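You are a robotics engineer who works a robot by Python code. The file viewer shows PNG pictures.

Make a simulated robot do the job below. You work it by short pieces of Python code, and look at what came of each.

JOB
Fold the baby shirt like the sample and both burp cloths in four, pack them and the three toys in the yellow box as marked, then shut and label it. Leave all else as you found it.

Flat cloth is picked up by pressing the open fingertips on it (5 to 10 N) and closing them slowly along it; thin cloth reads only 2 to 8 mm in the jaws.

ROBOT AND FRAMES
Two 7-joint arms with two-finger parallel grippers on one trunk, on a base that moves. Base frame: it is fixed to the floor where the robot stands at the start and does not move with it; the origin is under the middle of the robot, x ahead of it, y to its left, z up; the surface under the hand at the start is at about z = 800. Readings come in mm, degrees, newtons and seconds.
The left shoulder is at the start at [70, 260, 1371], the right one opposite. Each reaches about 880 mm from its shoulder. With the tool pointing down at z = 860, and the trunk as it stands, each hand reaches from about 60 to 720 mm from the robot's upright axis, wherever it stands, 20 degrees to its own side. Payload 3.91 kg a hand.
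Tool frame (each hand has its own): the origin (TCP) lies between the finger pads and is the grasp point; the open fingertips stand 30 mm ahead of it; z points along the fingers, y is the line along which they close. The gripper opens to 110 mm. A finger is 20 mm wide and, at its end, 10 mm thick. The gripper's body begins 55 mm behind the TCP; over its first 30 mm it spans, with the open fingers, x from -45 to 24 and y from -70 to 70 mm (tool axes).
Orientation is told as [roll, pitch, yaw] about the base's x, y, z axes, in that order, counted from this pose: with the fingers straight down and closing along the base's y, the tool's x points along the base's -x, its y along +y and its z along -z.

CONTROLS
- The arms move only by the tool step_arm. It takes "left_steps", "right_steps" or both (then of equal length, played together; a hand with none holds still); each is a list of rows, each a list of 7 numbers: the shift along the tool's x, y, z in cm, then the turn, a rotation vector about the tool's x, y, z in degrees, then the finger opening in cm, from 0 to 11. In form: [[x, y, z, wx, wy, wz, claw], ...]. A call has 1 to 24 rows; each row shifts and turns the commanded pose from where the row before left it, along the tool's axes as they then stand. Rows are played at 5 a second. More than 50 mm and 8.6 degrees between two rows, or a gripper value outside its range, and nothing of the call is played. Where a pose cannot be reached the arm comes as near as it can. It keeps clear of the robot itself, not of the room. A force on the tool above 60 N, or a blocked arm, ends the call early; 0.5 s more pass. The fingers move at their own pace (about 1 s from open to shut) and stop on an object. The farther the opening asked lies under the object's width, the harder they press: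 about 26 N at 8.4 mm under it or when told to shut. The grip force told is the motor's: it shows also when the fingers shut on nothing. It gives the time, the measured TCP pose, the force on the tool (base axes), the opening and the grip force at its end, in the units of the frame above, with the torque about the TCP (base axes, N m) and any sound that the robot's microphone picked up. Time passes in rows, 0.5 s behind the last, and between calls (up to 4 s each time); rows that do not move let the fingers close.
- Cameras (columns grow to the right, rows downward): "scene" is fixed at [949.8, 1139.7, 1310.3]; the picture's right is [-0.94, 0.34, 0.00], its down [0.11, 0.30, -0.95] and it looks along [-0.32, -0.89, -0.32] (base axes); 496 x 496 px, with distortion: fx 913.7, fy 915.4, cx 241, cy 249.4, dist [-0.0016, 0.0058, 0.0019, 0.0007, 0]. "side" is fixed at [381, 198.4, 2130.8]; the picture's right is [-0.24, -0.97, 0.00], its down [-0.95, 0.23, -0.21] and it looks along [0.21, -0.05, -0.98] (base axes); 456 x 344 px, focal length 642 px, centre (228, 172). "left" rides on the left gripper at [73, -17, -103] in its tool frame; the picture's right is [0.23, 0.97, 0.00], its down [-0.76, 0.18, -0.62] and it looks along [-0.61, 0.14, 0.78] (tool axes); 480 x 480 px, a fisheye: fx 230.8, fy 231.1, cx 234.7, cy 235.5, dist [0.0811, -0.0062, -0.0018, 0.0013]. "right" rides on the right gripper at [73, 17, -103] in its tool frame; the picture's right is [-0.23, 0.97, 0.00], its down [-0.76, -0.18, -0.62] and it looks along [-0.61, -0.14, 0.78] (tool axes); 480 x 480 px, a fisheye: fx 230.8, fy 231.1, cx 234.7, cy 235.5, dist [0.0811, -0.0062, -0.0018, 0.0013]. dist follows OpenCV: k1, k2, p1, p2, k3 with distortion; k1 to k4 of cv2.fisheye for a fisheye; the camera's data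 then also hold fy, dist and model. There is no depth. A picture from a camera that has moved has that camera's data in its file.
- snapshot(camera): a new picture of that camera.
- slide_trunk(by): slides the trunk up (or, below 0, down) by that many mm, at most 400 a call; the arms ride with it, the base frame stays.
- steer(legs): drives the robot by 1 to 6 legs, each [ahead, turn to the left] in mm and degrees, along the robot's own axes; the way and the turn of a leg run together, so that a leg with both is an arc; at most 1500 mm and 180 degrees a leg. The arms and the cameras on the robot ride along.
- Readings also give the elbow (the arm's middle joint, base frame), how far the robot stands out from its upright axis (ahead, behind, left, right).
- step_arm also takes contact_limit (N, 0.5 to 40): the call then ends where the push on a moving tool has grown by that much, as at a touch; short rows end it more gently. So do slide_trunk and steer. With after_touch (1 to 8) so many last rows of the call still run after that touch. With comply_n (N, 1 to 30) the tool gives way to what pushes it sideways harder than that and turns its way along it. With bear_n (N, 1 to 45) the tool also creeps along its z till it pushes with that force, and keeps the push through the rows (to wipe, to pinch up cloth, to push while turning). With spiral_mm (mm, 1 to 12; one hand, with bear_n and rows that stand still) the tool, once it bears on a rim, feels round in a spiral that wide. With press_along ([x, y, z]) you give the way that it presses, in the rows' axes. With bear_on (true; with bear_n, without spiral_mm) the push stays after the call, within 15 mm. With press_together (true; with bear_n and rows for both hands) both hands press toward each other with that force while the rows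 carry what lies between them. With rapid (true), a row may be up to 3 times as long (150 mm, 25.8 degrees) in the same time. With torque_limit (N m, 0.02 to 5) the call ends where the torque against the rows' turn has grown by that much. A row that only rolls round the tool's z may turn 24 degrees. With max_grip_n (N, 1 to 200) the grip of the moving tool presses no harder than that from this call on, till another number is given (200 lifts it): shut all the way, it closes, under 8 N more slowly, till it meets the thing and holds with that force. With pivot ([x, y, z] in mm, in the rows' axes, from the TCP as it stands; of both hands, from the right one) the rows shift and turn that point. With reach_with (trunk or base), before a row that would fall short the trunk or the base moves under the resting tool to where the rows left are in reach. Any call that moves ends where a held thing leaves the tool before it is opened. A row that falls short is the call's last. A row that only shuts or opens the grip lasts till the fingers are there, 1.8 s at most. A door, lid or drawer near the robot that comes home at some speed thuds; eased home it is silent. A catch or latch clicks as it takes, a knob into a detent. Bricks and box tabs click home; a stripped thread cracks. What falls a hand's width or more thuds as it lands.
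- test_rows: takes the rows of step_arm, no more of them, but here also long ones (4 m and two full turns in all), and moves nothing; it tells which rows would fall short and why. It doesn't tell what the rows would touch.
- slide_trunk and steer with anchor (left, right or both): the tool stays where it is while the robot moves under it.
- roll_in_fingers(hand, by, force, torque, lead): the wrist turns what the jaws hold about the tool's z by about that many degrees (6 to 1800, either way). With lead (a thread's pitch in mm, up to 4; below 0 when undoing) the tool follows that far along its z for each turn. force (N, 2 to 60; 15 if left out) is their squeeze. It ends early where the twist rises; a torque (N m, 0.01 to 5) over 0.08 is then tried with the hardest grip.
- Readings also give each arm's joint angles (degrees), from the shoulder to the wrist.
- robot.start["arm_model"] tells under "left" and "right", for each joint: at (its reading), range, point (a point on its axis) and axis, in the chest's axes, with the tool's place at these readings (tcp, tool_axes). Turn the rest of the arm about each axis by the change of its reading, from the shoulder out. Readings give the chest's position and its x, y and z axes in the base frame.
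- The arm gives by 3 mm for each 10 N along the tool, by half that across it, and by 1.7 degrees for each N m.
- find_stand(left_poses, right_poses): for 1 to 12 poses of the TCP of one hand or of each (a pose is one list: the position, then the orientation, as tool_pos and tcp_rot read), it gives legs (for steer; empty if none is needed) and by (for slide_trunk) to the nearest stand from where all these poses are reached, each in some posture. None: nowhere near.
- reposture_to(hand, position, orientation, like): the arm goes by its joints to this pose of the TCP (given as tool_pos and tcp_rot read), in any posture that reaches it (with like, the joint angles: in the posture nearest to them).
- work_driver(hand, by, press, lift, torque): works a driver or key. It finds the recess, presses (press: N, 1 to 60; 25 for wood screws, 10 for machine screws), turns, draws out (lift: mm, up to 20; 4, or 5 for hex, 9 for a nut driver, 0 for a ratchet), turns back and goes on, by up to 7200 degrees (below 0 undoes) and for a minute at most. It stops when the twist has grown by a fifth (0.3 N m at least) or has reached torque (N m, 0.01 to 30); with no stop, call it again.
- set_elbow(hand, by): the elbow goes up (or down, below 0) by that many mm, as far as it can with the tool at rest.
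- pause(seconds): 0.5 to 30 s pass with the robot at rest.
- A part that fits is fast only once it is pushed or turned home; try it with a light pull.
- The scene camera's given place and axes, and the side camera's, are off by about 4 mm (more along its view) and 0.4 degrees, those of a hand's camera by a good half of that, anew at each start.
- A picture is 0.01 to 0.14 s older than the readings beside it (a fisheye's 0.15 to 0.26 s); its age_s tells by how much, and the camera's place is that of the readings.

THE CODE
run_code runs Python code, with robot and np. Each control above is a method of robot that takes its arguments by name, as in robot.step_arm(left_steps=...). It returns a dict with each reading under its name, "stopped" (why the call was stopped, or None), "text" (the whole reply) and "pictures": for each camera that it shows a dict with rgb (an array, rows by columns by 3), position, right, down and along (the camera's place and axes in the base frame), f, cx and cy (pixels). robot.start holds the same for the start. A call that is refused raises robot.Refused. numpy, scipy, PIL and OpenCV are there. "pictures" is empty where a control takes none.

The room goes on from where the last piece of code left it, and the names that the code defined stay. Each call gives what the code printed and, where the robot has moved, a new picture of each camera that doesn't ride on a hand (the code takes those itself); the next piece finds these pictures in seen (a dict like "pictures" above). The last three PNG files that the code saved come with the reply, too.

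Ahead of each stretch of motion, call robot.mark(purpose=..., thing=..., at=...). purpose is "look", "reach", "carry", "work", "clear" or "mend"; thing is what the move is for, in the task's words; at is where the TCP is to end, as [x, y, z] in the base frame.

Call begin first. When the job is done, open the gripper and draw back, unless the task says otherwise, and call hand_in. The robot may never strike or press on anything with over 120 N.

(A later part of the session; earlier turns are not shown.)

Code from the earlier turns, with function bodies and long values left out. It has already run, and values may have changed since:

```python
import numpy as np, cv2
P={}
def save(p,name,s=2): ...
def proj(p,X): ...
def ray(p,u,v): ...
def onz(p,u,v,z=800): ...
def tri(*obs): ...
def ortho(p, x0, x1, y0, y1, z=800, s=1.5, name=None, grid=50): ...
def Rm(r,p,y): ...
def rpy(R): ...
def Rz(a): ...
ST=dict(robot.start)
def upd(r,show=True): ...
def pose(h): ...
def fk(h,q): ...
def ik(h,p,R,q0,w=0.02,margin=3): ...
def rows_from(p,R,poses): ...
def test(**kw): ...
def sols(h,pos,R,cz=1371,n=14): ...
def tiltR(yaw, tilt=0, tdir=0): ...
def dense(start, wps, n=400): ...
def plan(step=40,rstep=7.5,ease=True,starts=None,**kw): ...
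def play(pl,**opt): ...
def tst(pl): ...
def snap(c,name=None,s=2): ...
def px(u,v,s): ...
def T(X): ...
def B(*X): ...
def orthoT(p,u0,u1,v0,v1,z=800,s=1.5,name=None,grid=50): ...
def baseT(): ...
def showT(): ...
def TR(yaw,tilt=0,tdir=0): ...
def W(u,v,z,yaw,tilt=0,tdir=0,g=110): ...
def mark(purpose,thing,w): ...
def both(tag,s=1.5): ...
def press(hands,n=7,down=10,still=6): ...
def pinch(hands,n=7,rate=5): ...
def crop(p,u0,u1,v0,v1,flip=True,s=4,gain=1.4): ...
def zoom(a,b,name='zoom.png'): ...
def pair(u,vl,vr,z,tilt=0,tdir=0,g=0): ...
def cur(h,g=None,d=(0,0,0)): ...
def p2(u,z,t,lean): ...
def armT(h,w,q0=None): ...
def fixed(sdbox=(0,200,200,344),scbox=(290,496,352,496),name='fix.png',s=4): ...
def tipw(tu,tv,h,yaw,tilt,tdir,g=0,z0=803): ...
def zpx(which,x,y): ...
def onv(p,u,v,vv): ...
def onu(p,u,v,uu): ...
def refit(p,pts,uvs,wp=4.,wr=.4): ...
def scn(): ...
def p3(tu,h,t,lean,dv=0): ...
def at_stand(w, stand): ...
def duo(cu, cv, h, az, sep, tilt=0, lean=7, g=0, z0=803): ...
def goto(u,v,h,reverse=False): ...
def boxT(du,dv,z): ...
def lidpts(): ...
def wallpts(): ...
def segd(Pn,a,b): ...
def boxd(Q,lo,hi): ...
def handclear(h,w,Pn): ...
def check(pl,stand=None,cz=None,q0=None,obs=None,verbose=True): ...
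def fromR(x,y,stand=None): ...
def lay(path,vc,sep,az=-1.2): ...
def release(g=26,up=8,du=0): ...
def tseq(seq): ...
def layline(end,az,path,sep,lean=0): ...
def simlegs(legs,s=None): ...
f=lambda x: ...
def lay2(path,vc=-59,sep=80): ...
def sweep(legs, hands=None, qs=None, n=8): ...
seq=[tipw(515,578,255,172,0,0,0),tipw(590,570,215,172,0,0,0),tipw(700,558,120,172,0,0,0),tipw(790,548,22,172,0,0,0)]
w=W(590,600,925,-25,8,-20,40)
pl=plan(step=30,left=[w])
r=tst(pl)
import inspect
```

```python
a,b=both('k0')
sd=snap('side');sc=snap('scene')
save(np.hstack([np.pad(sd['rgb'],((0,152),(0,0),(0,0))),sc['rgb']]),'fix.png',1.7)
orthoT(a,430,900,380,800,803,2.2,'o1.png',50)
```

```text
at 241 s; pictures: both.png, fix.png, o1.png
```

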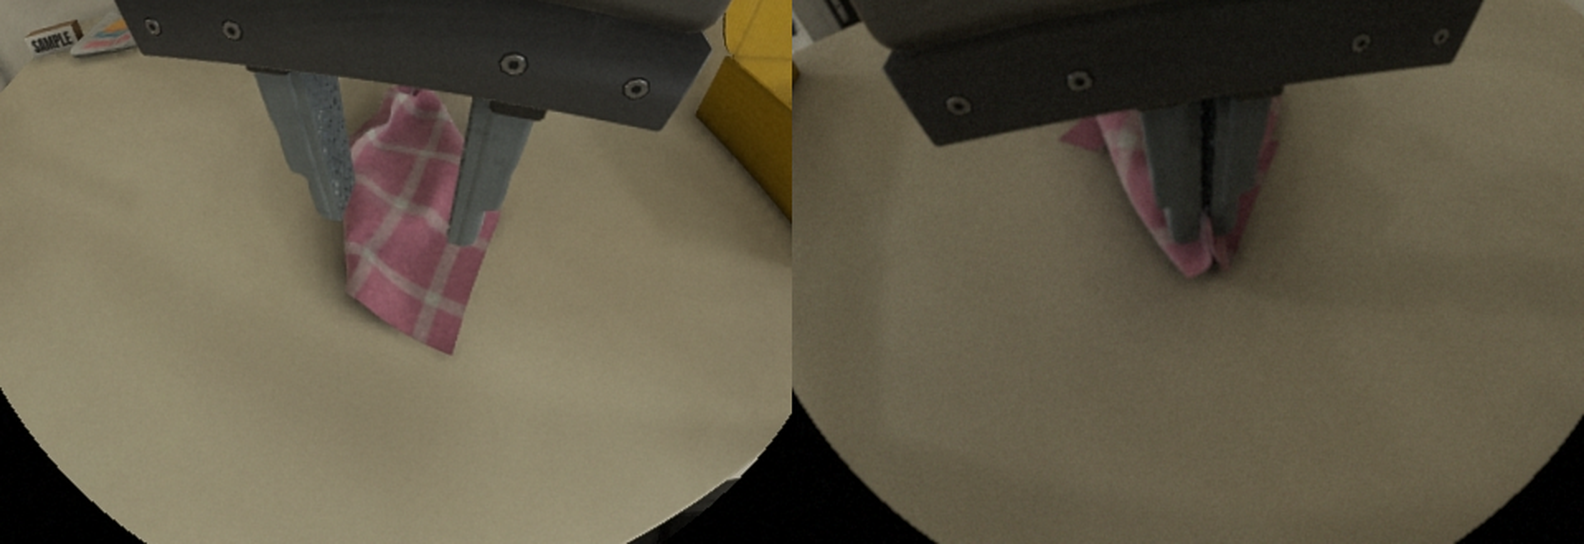

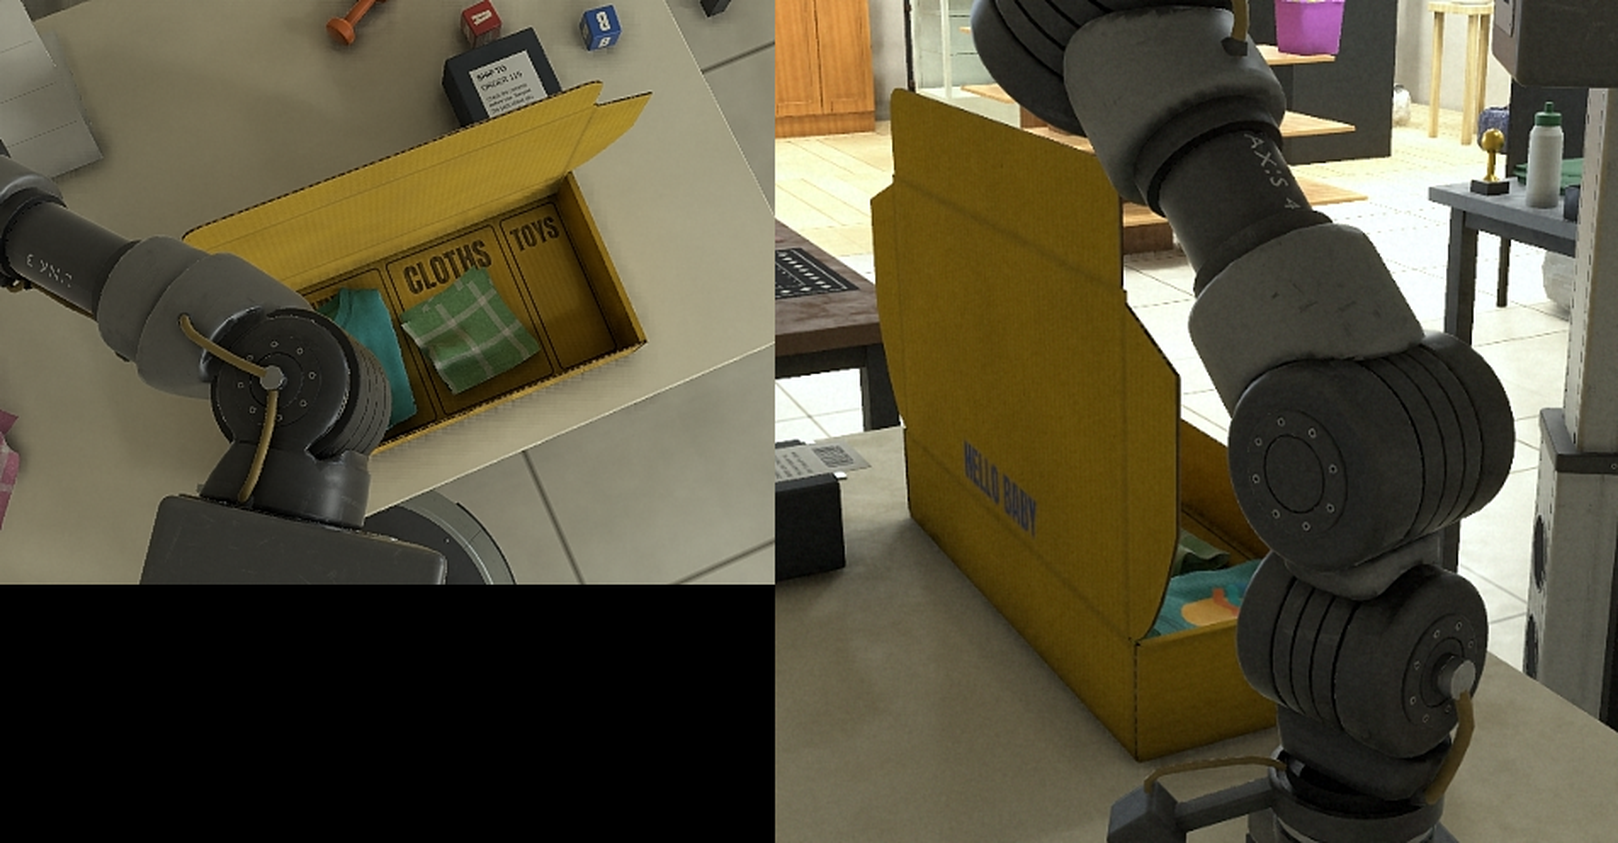

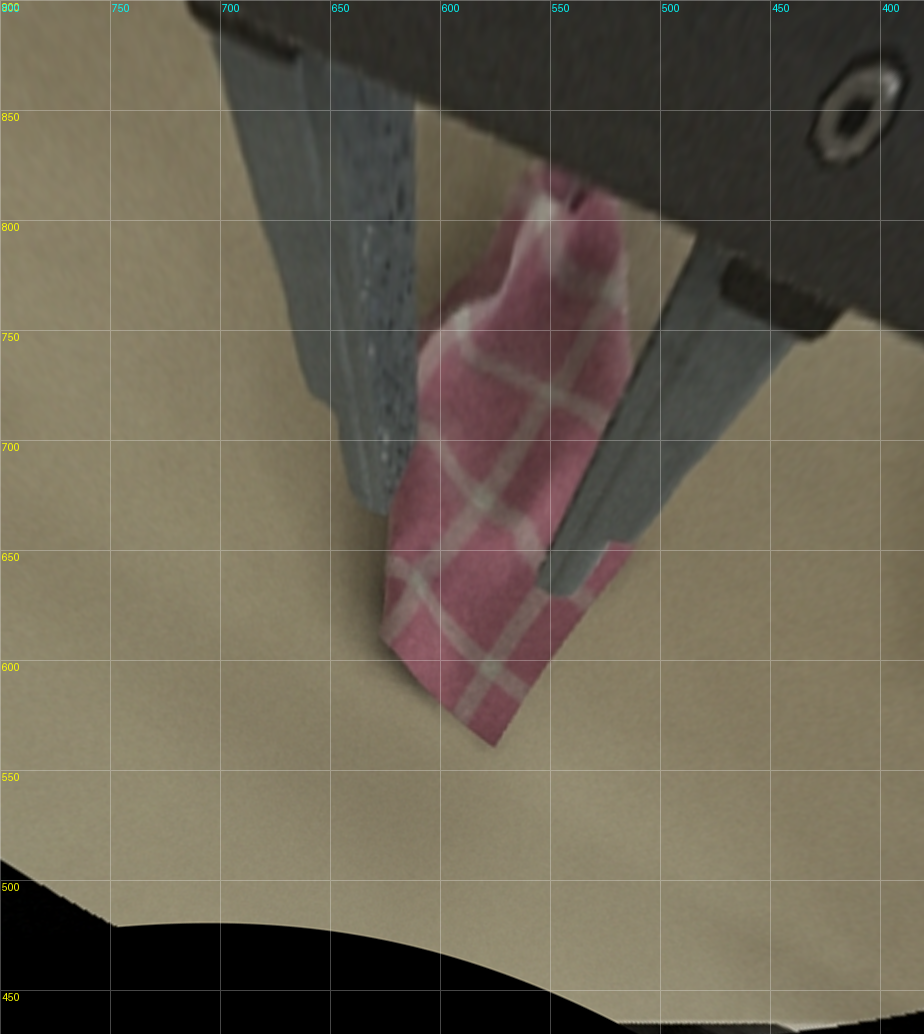

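```python
A1=orthoT(b,560,900,420,680,803,2.5,None,50)
A2=orthoT(sd,560,900,420,680,803,2.5,None,50)
print(type(A1))
try:
    save(np.hstack([A1,A2]),'o1.png',1)
except Exception as e: print(e)
save(b['rgb'][120:300,140:340][::-1,::-1],'o2.png',5)
save(a['rgb'][90:300,130:320][::-1,::-1],'o3.png',5)
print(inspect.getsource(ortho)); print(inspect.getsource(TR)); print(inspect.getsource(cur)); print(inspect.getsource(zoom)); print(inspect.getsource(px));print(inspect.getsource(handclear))
```

```text
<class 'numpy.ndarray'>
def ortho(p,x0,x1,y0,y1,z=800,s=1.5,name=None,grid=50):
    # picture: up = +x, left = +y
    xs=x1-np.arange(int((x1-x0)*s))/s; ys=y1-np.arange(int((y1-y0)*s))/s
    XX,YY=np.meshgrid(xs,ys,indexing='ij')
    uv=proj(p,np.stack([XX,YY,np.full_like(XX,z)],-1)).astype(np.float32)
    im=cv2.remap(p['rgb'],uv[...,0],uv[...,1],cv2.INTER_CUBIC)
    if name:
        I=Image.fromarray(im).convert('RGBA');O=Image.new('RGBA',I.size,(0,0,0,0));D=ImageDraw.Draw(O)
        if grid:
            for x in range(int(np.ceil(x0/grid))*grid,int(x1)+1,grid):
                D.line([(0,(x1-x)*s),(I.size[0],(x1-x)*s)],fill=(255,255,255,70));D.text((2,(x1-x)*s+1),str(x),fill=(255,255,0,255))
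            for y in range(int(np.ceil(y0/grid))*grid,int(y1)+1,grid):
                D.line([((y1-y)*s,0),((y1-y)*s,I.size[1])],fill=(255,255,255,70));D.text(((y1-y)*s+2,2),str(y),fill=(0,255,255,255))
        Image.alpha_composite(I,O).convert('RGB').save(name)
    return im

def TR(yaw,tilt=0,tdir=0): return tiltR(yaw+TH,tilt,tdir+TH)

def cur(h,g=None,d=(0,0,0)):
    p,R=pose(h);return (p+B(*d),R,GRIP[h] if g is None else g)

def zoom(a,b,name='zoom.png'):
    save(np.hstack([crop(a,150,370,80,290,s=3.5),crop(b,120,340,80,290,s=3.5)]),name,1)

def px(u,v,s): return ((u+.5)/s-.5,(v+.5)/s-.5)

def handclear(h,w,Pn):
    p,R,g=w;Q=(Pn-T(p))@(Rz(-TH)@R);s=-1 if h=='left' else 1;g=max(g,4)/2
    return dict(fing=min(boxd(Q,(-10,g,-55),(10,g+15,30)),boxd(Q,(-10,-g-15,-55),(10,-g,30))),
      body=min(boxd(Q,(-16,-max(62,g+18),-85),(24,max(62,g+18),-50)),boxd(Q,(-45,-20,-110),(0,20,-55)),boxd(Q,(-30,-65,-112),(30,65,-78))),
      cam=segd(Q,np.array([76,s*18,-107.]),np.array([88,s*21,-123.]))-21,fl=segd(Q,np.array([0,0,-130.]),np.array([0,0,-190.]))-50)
at 241 s; pictures: o1.png, o2.png, o3.png
```

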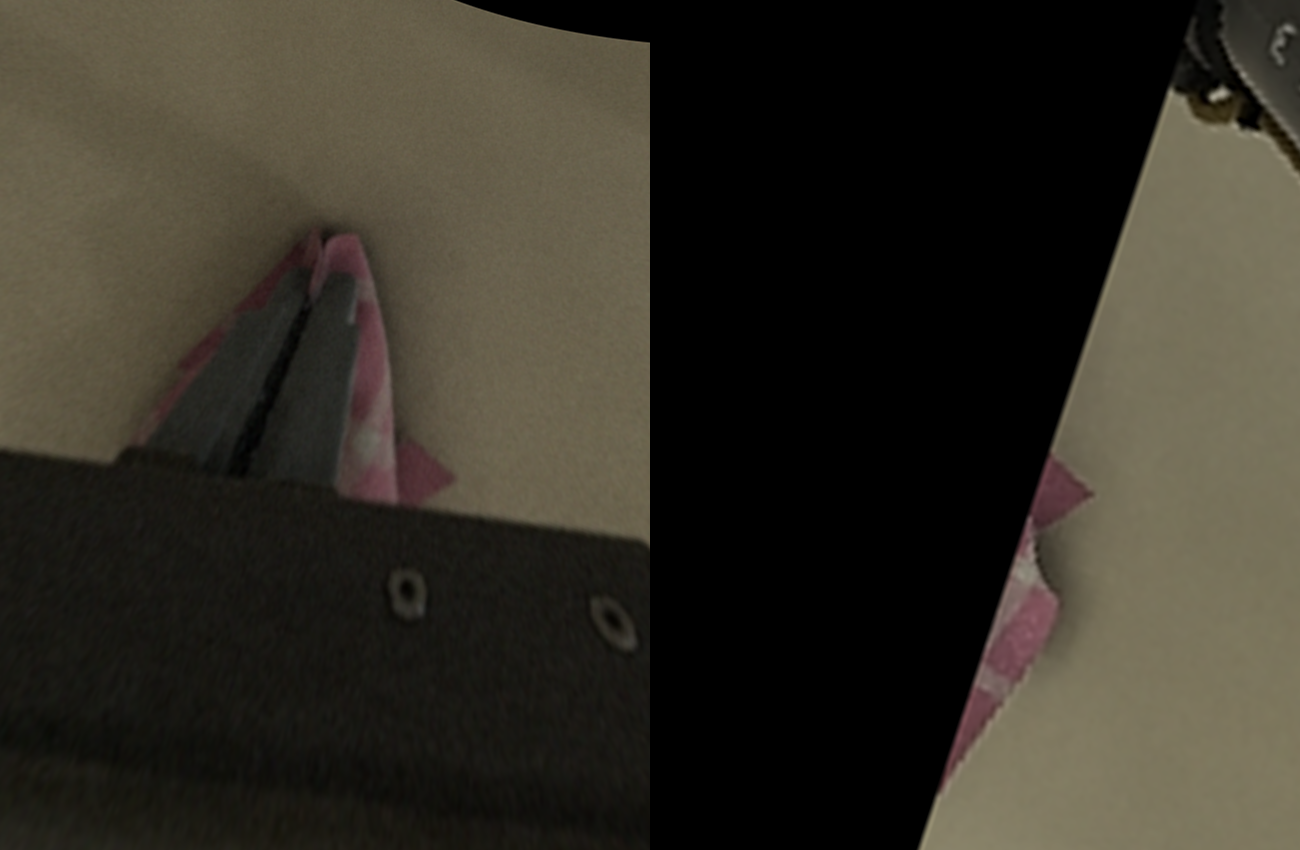

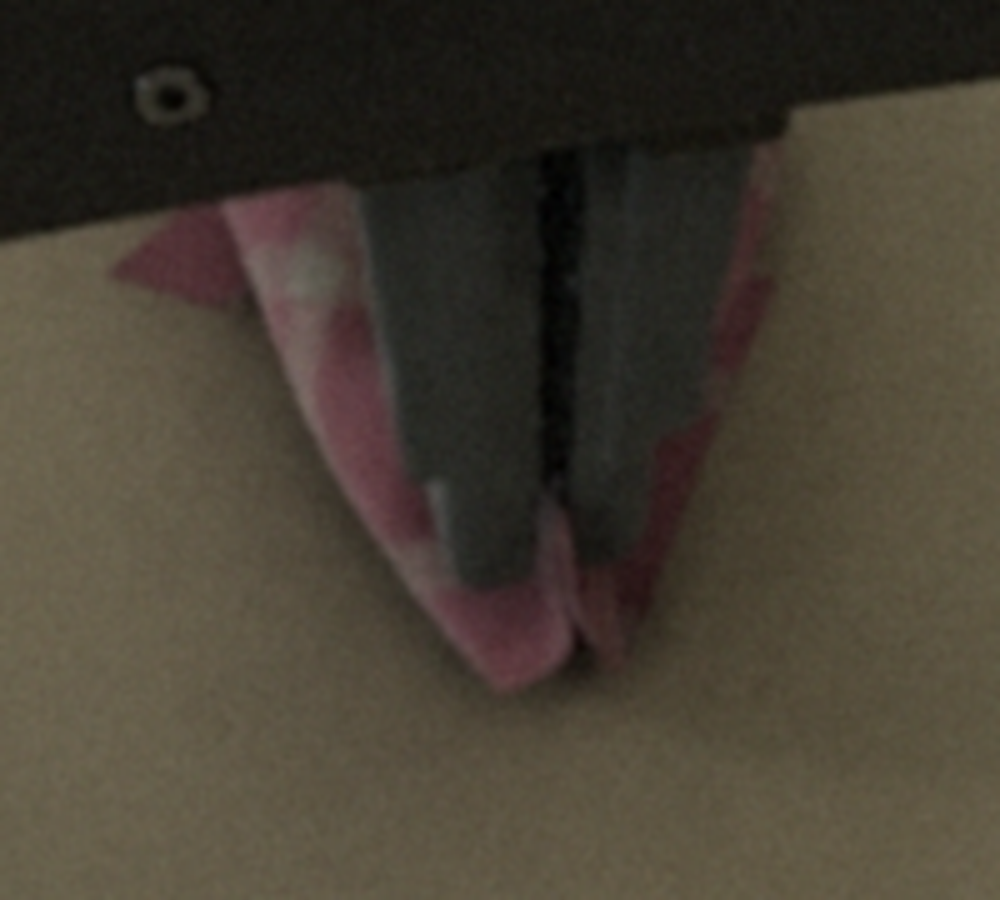

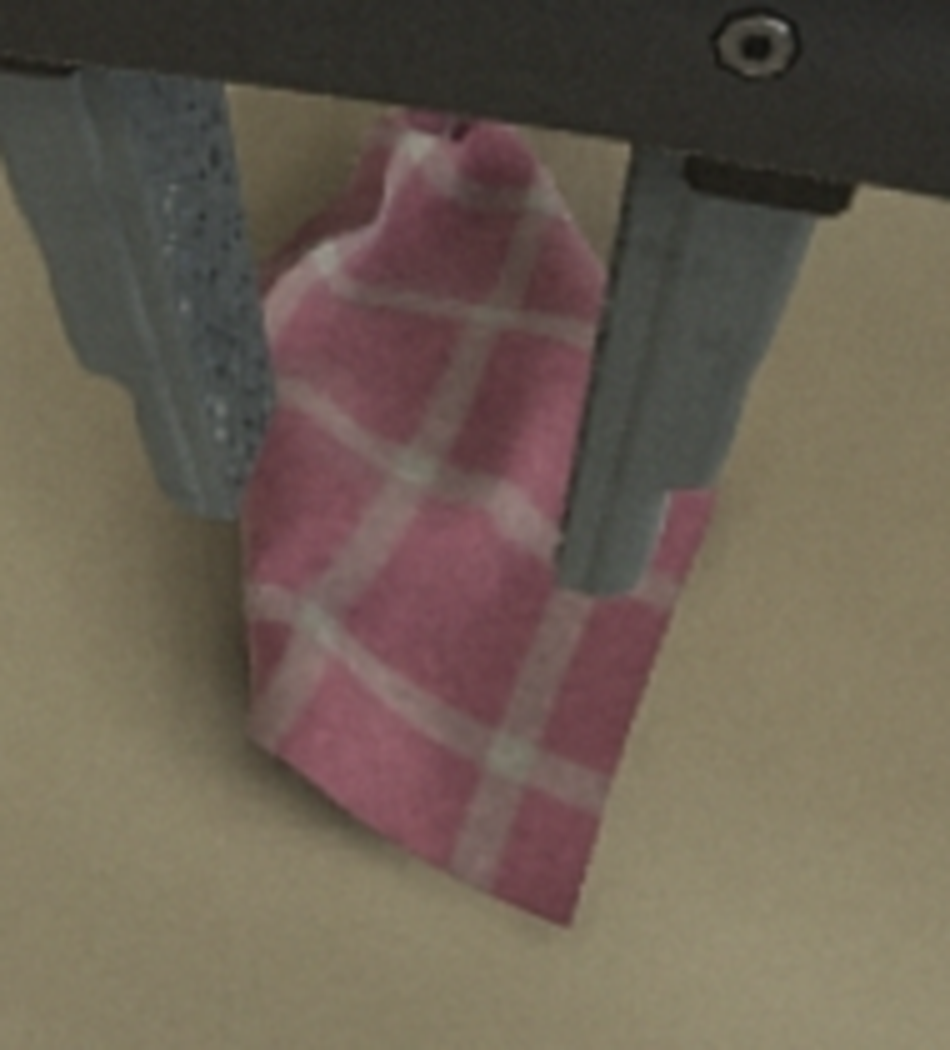

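```python
print(list(P.keys()))
sd0=robot.start['pictures']['side']
save(sd0['rgb'],'o1.png',3)
```

```text
['scene', 'side', 'left', 'right', 'r1', 'l2', 'r2', 'l3', 'l4', 'r4', 'l5', 'r5', 'l6', 'r6', 'l7', 'r7', 'l8', 'r8', 'l9', 'r9', 'l10', 'r10', 'l11', 'r11', 'l12', 'r12', 'l13', 'r13', 'l14', 'r14', 'l15', 'r15', 'l16', 'r16', 'l17', 'r17', 'l18', 'r18', 'l19', 'r19', 'l20', 'r20', 'l21', 'r21', 'l22', 'r22', 'l23', 'r23', 'l24', 'r24', 'l25', 'r25', 'l26', 'r26', 'l27', 'r27', 'l28', 'r28', 'l29', 'r29', 'l30', 'r30', 'l31', 'r31', 'l32', 'r32', 'l33', 'r33', 'l34', 'r34', 'l35', 'r35', 'l36', 'r36', 'l37', 'r37', 'l38', 'r38', 'l39', 'r39', 'l40', 'r40', 'l41', 'r41', 'l42', 'r42', 'l43', 'r43', 'l44', 'r44', 'l45', 'r45', 'l46', 'r46', 'l47', 'r47', 'l48', 'r48', 'l49', 'r49', 'lk0', 'rk0']
at 241 s; pictures: o1.png
```

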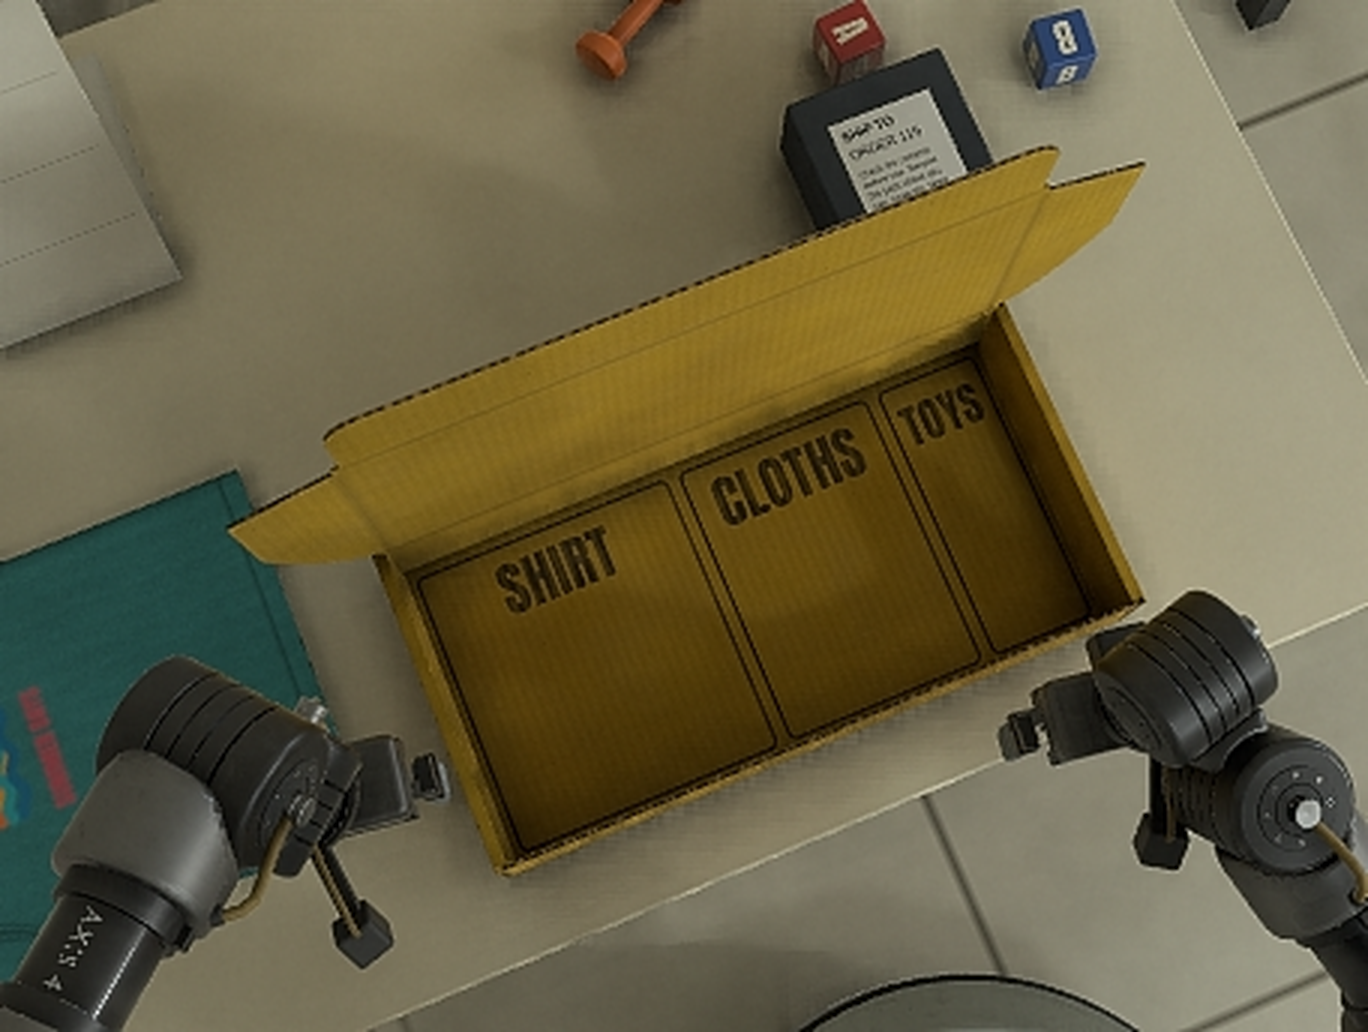

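```python
def sheet(keys,name,n=4):
    ims=[P[k]['rgb'][:360][::-1,::-1].copy() for k in keys]
    for im,k in zip(ims,keys): cv2.putText(im,k,(5,350),0,1,(255,255,0),2)
    while len(ims)%n: ims.append(np.zeros_like(ims[0]))
    save(np.vstack([np.hstack(ims[i:i+n]) for i in range(0,len(ims),n)]),name,1)
sheet([s+str(i) for i in range(38,44) for s in 'lr'],'o1.png')
sheet([s+str(i) for i in range(44,50) for s in 'lr'],'o2.png')
```

```text
at 241 s; pictures: o1.png, o2.png
```

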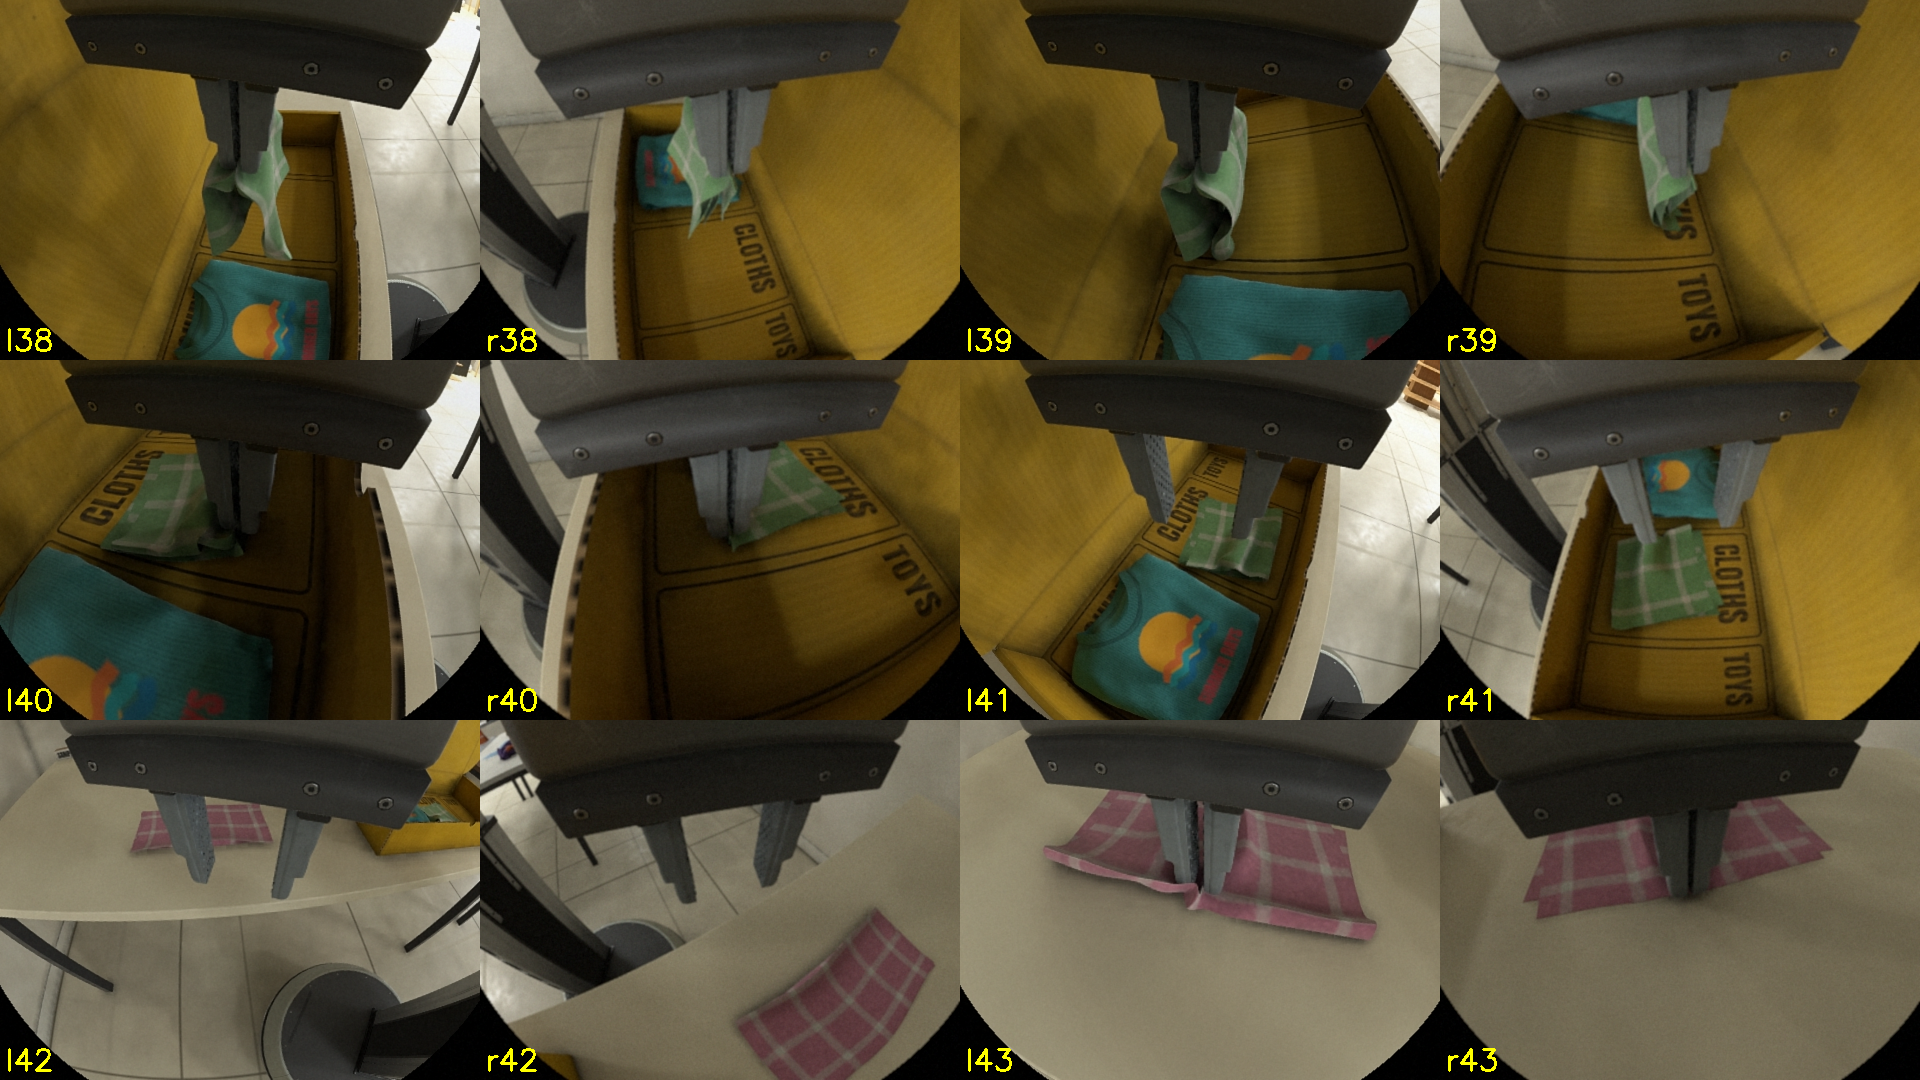

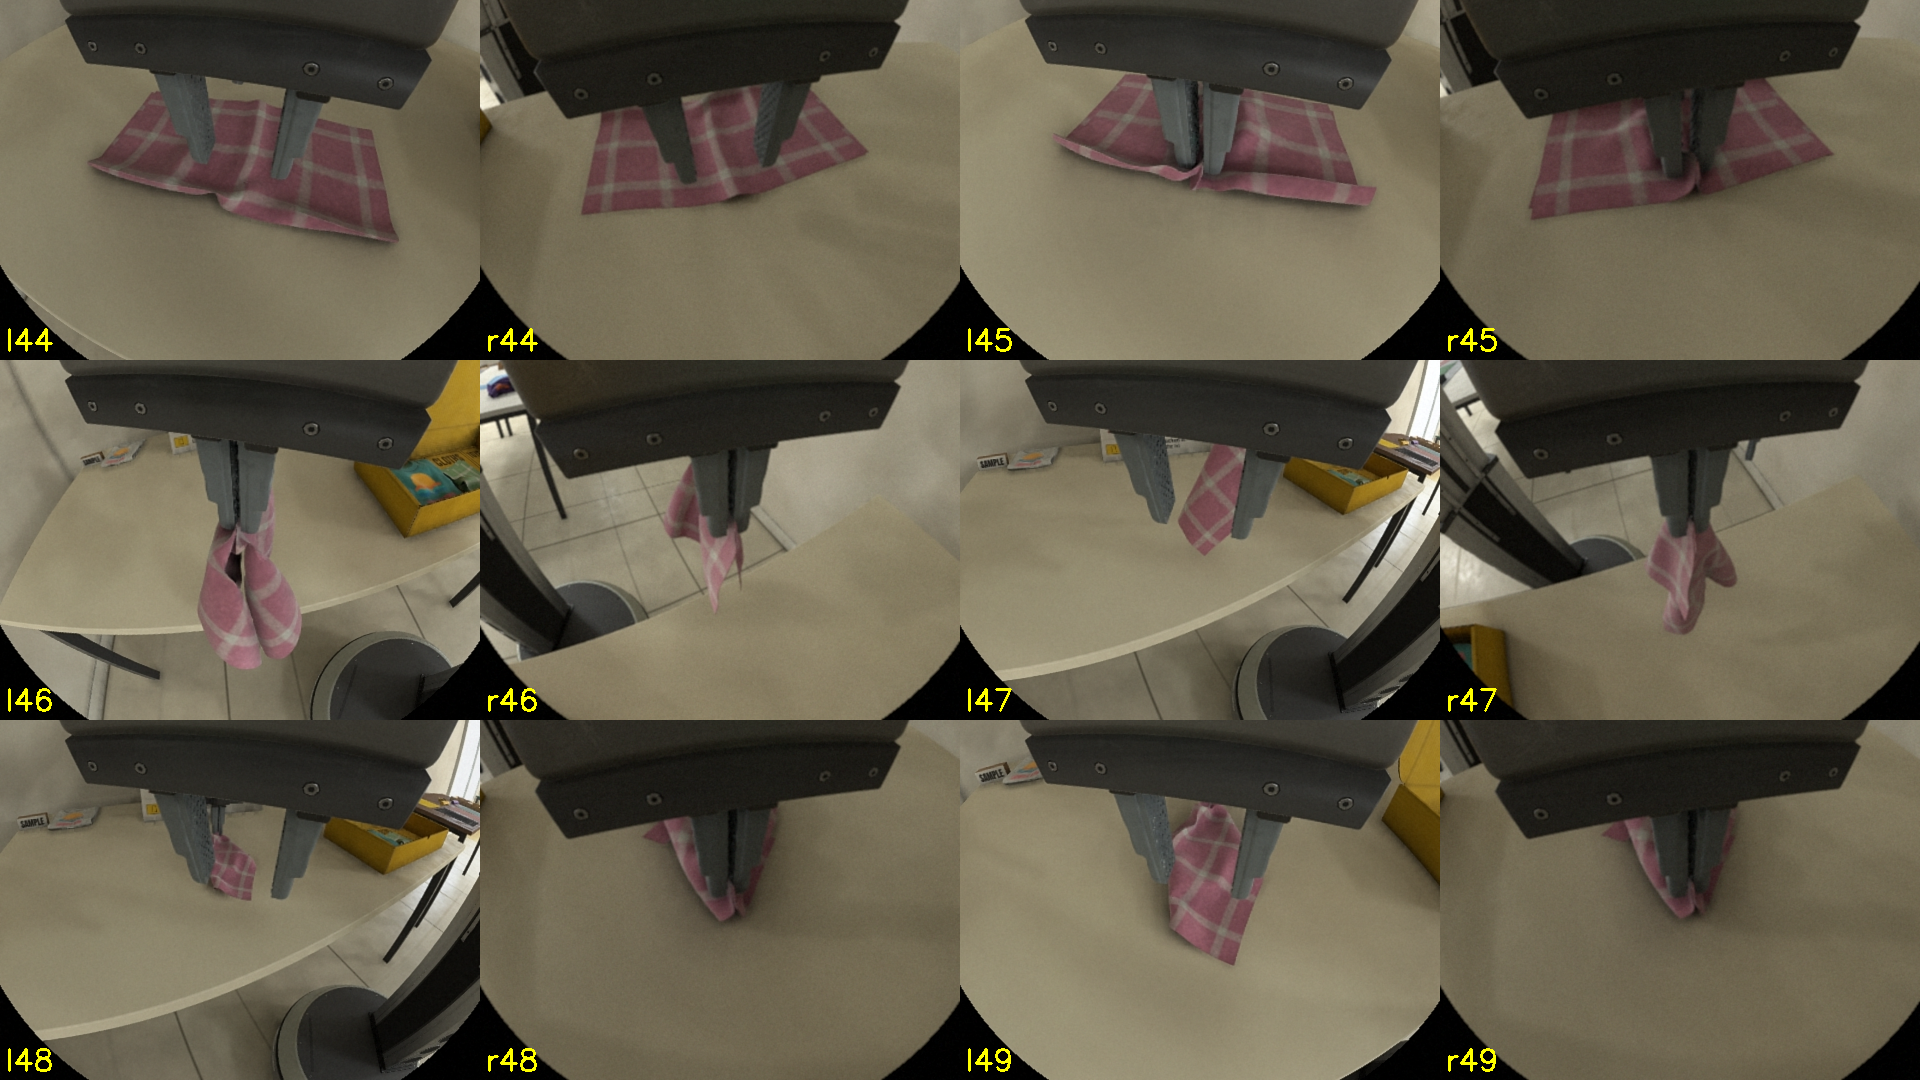

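```python
sheet([s+str(i) for i in range(26,38) for s in 'lr'],'o1.png',6)
I=[orthoT(P[k],480,800,380,720,803,1.8,None) for k in('r42','r44','l44')]
save(np.hstack(I),'o2.png',1)
I=[orthoT(P[k],520,840,440,680,803,2.4,None) for k in('l48','l49','r48')]
save(np.hstack(I),'o3.png',1)
```

```text
at 241 s; pictures: o2.png, o3.png
```

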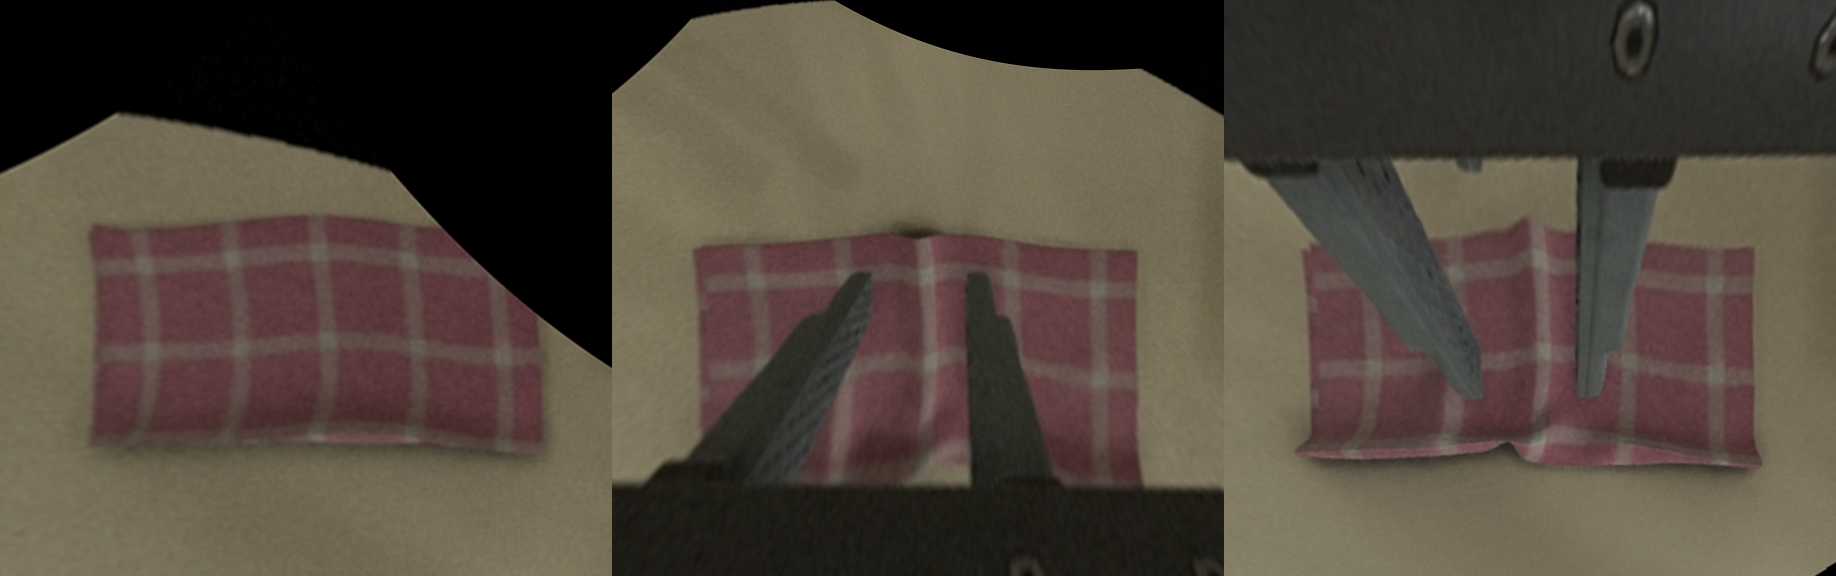

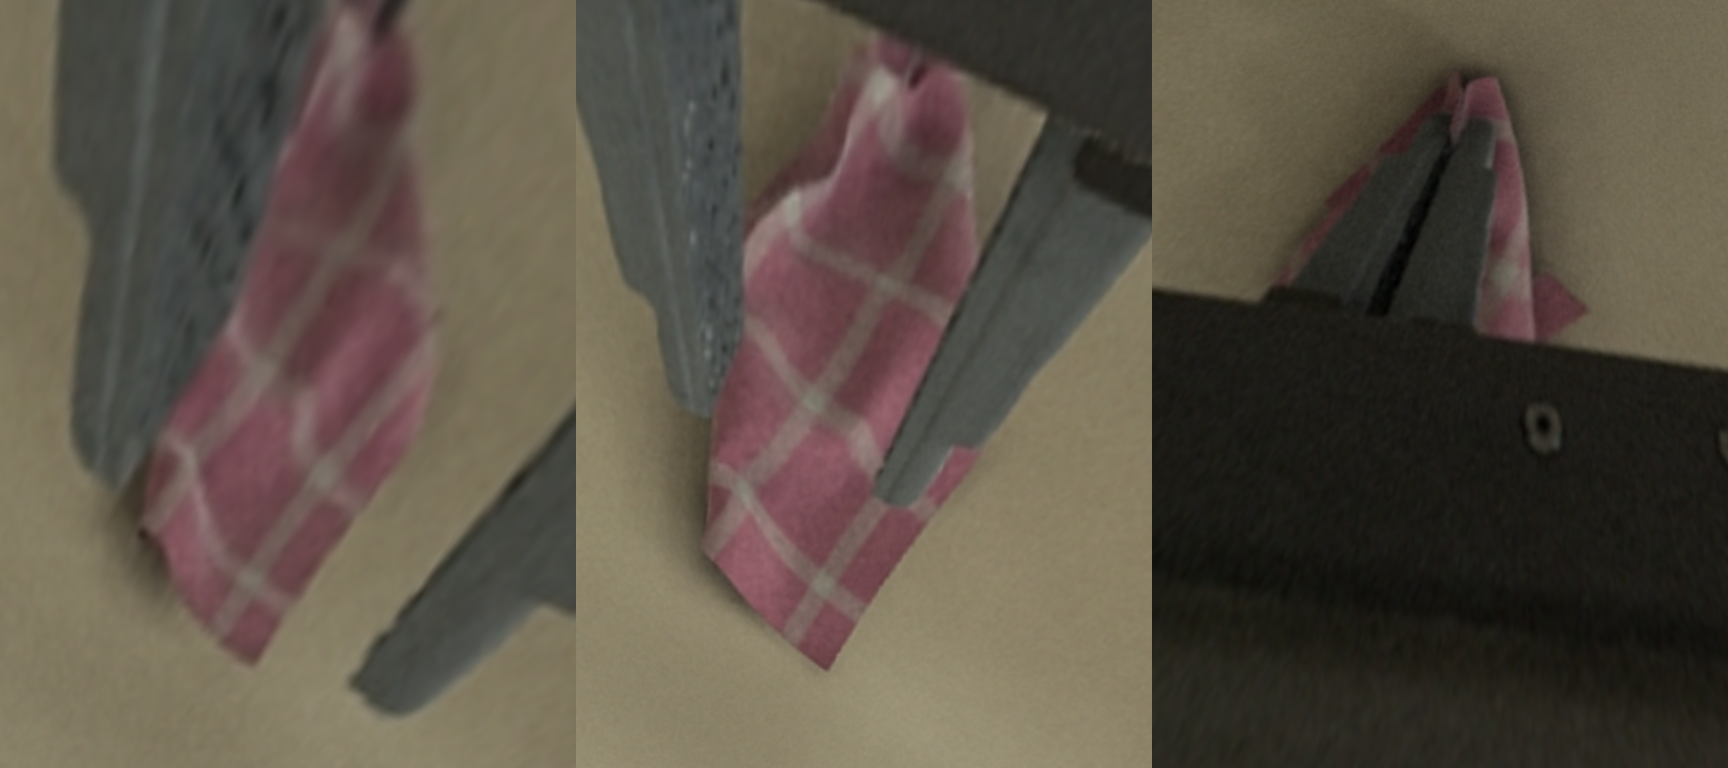

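```python
print([ (j['range']) for j in robot.start['arm_model']['left']['joints']] if 'joints' in robot.start['arm_model']['left'] else robot.start['arm_model']['left'].keys())
print(ST['left_joint angles'],ST['right_joint angles'])
for yaw in(10,25,40,55):
    pl=plan(left=[tipw(590,575,15,yaw,0,0,30)])
    check(pl);r=tst(pl)
```

```text
dict_keys(['at', 'range', 'point', 'axis', 'slides', 'tcp', 'tool_axes'])
[75.8, -8.7, -112.0, 70.6, -58.7, -7.6, 89.4] [75.0, 21.9, -124.0, 67.6, -48.4, 0.8, 23.8]
left err 0 {'lid': (253, 'body', 5), 'walls': (287, 'body', 5)} q [63, -19, -111, 45, -64, -9, 112] elbow [ 386.  616. 1220.]
rows 6 every row is in reach
left err 0 {'lid': (257, 'wrist', 7), 'walls': (284, 'cam', 7)} q [62, -19, -108, 44, -65, -13, 124] elbow [ 383.  615. 1215.]
rows 8 every row is in reach
left err 0 {'lid': (253, 'body', 9), 'walls': (270, 'cam', 9)} q [61, -18, -104, 43, -67, -16, 136] elbow [ 380.  615. 1209.]
rows 10 every row is in reach
left err 0 {'lid': (247, 'cam', 11), 'walls': (262, 'cam', 11)} q [60, -18, -100, 42, -68, -19, 149] elbow [ 377.  614. 1204.]
rows 12 every row is in reach
at 241 s; pictures: scene, side
```

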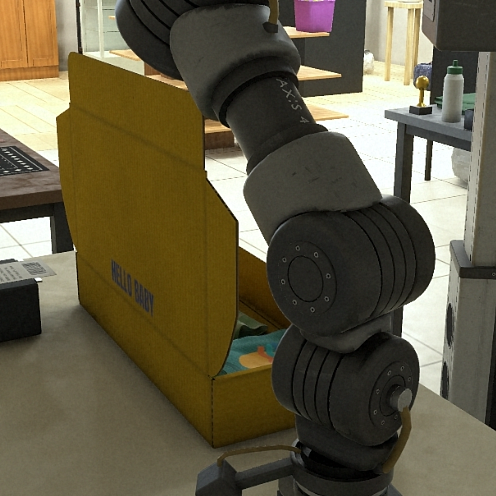

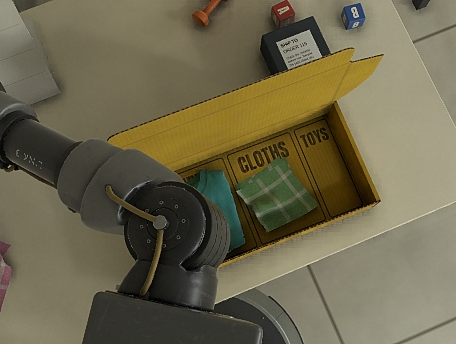

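```python
print(robot.start['arm_model']['left']['range'],robot.start['arm_model']['right']['range'])
w=tipw(587,575,9,55,0,0,30)
mark('mend','pink burp cloth: pinch its free corner',tipw(587,575,0,55,0,0,30))
r=play(plan(rstep=8.3,left=[tipw(588,580,35,35,0,0,32),w]))
a,b=both('50');orthoT(a,520,700,480,680,803,4,'o1.png',20)
```

```text
[[-66.0, 170.0], [-23.0, 147.0], [-147.0, 147.0], [2.0, 144.0], [-84.0, 84.0], [-115.0, 115.0], [-172.0, 172.0]] [[-66.0, 170.0], [-23.0, 147.0], [-147.0, 147.0], [2.0, 144.0], [-84.0, 84.0], [-115.0, 115.0], [-172.0, 172.0]]
t 243.8 stopped: None base [220.0, 281.3, 63.8] chest [218.1, 282.6, 1387.3]
  left [493.3, 656.6, 841.8] [0.1, 0.0, 63.5] F [-0.2, 0.6, 0.0] gap 30.4 0.1 q [58, -18, -99, 40, -67, -20, 147] el [278.0, 659.0, 1200.0]
  right [698.2, 660.4, 854.5] [0.1, 0.0, -179.4] F [-0.1, -0.5, 0.3] gap 2.2 8.6 q [75, 22, -124, 68, -48, 1, 24] el [738.0, 489.0, 1276.0]
  > left joints allow a turn about the tool's z of: [110.0, -50.0]
at 244 s; pictures: scene, side, both.png, o1.png
```

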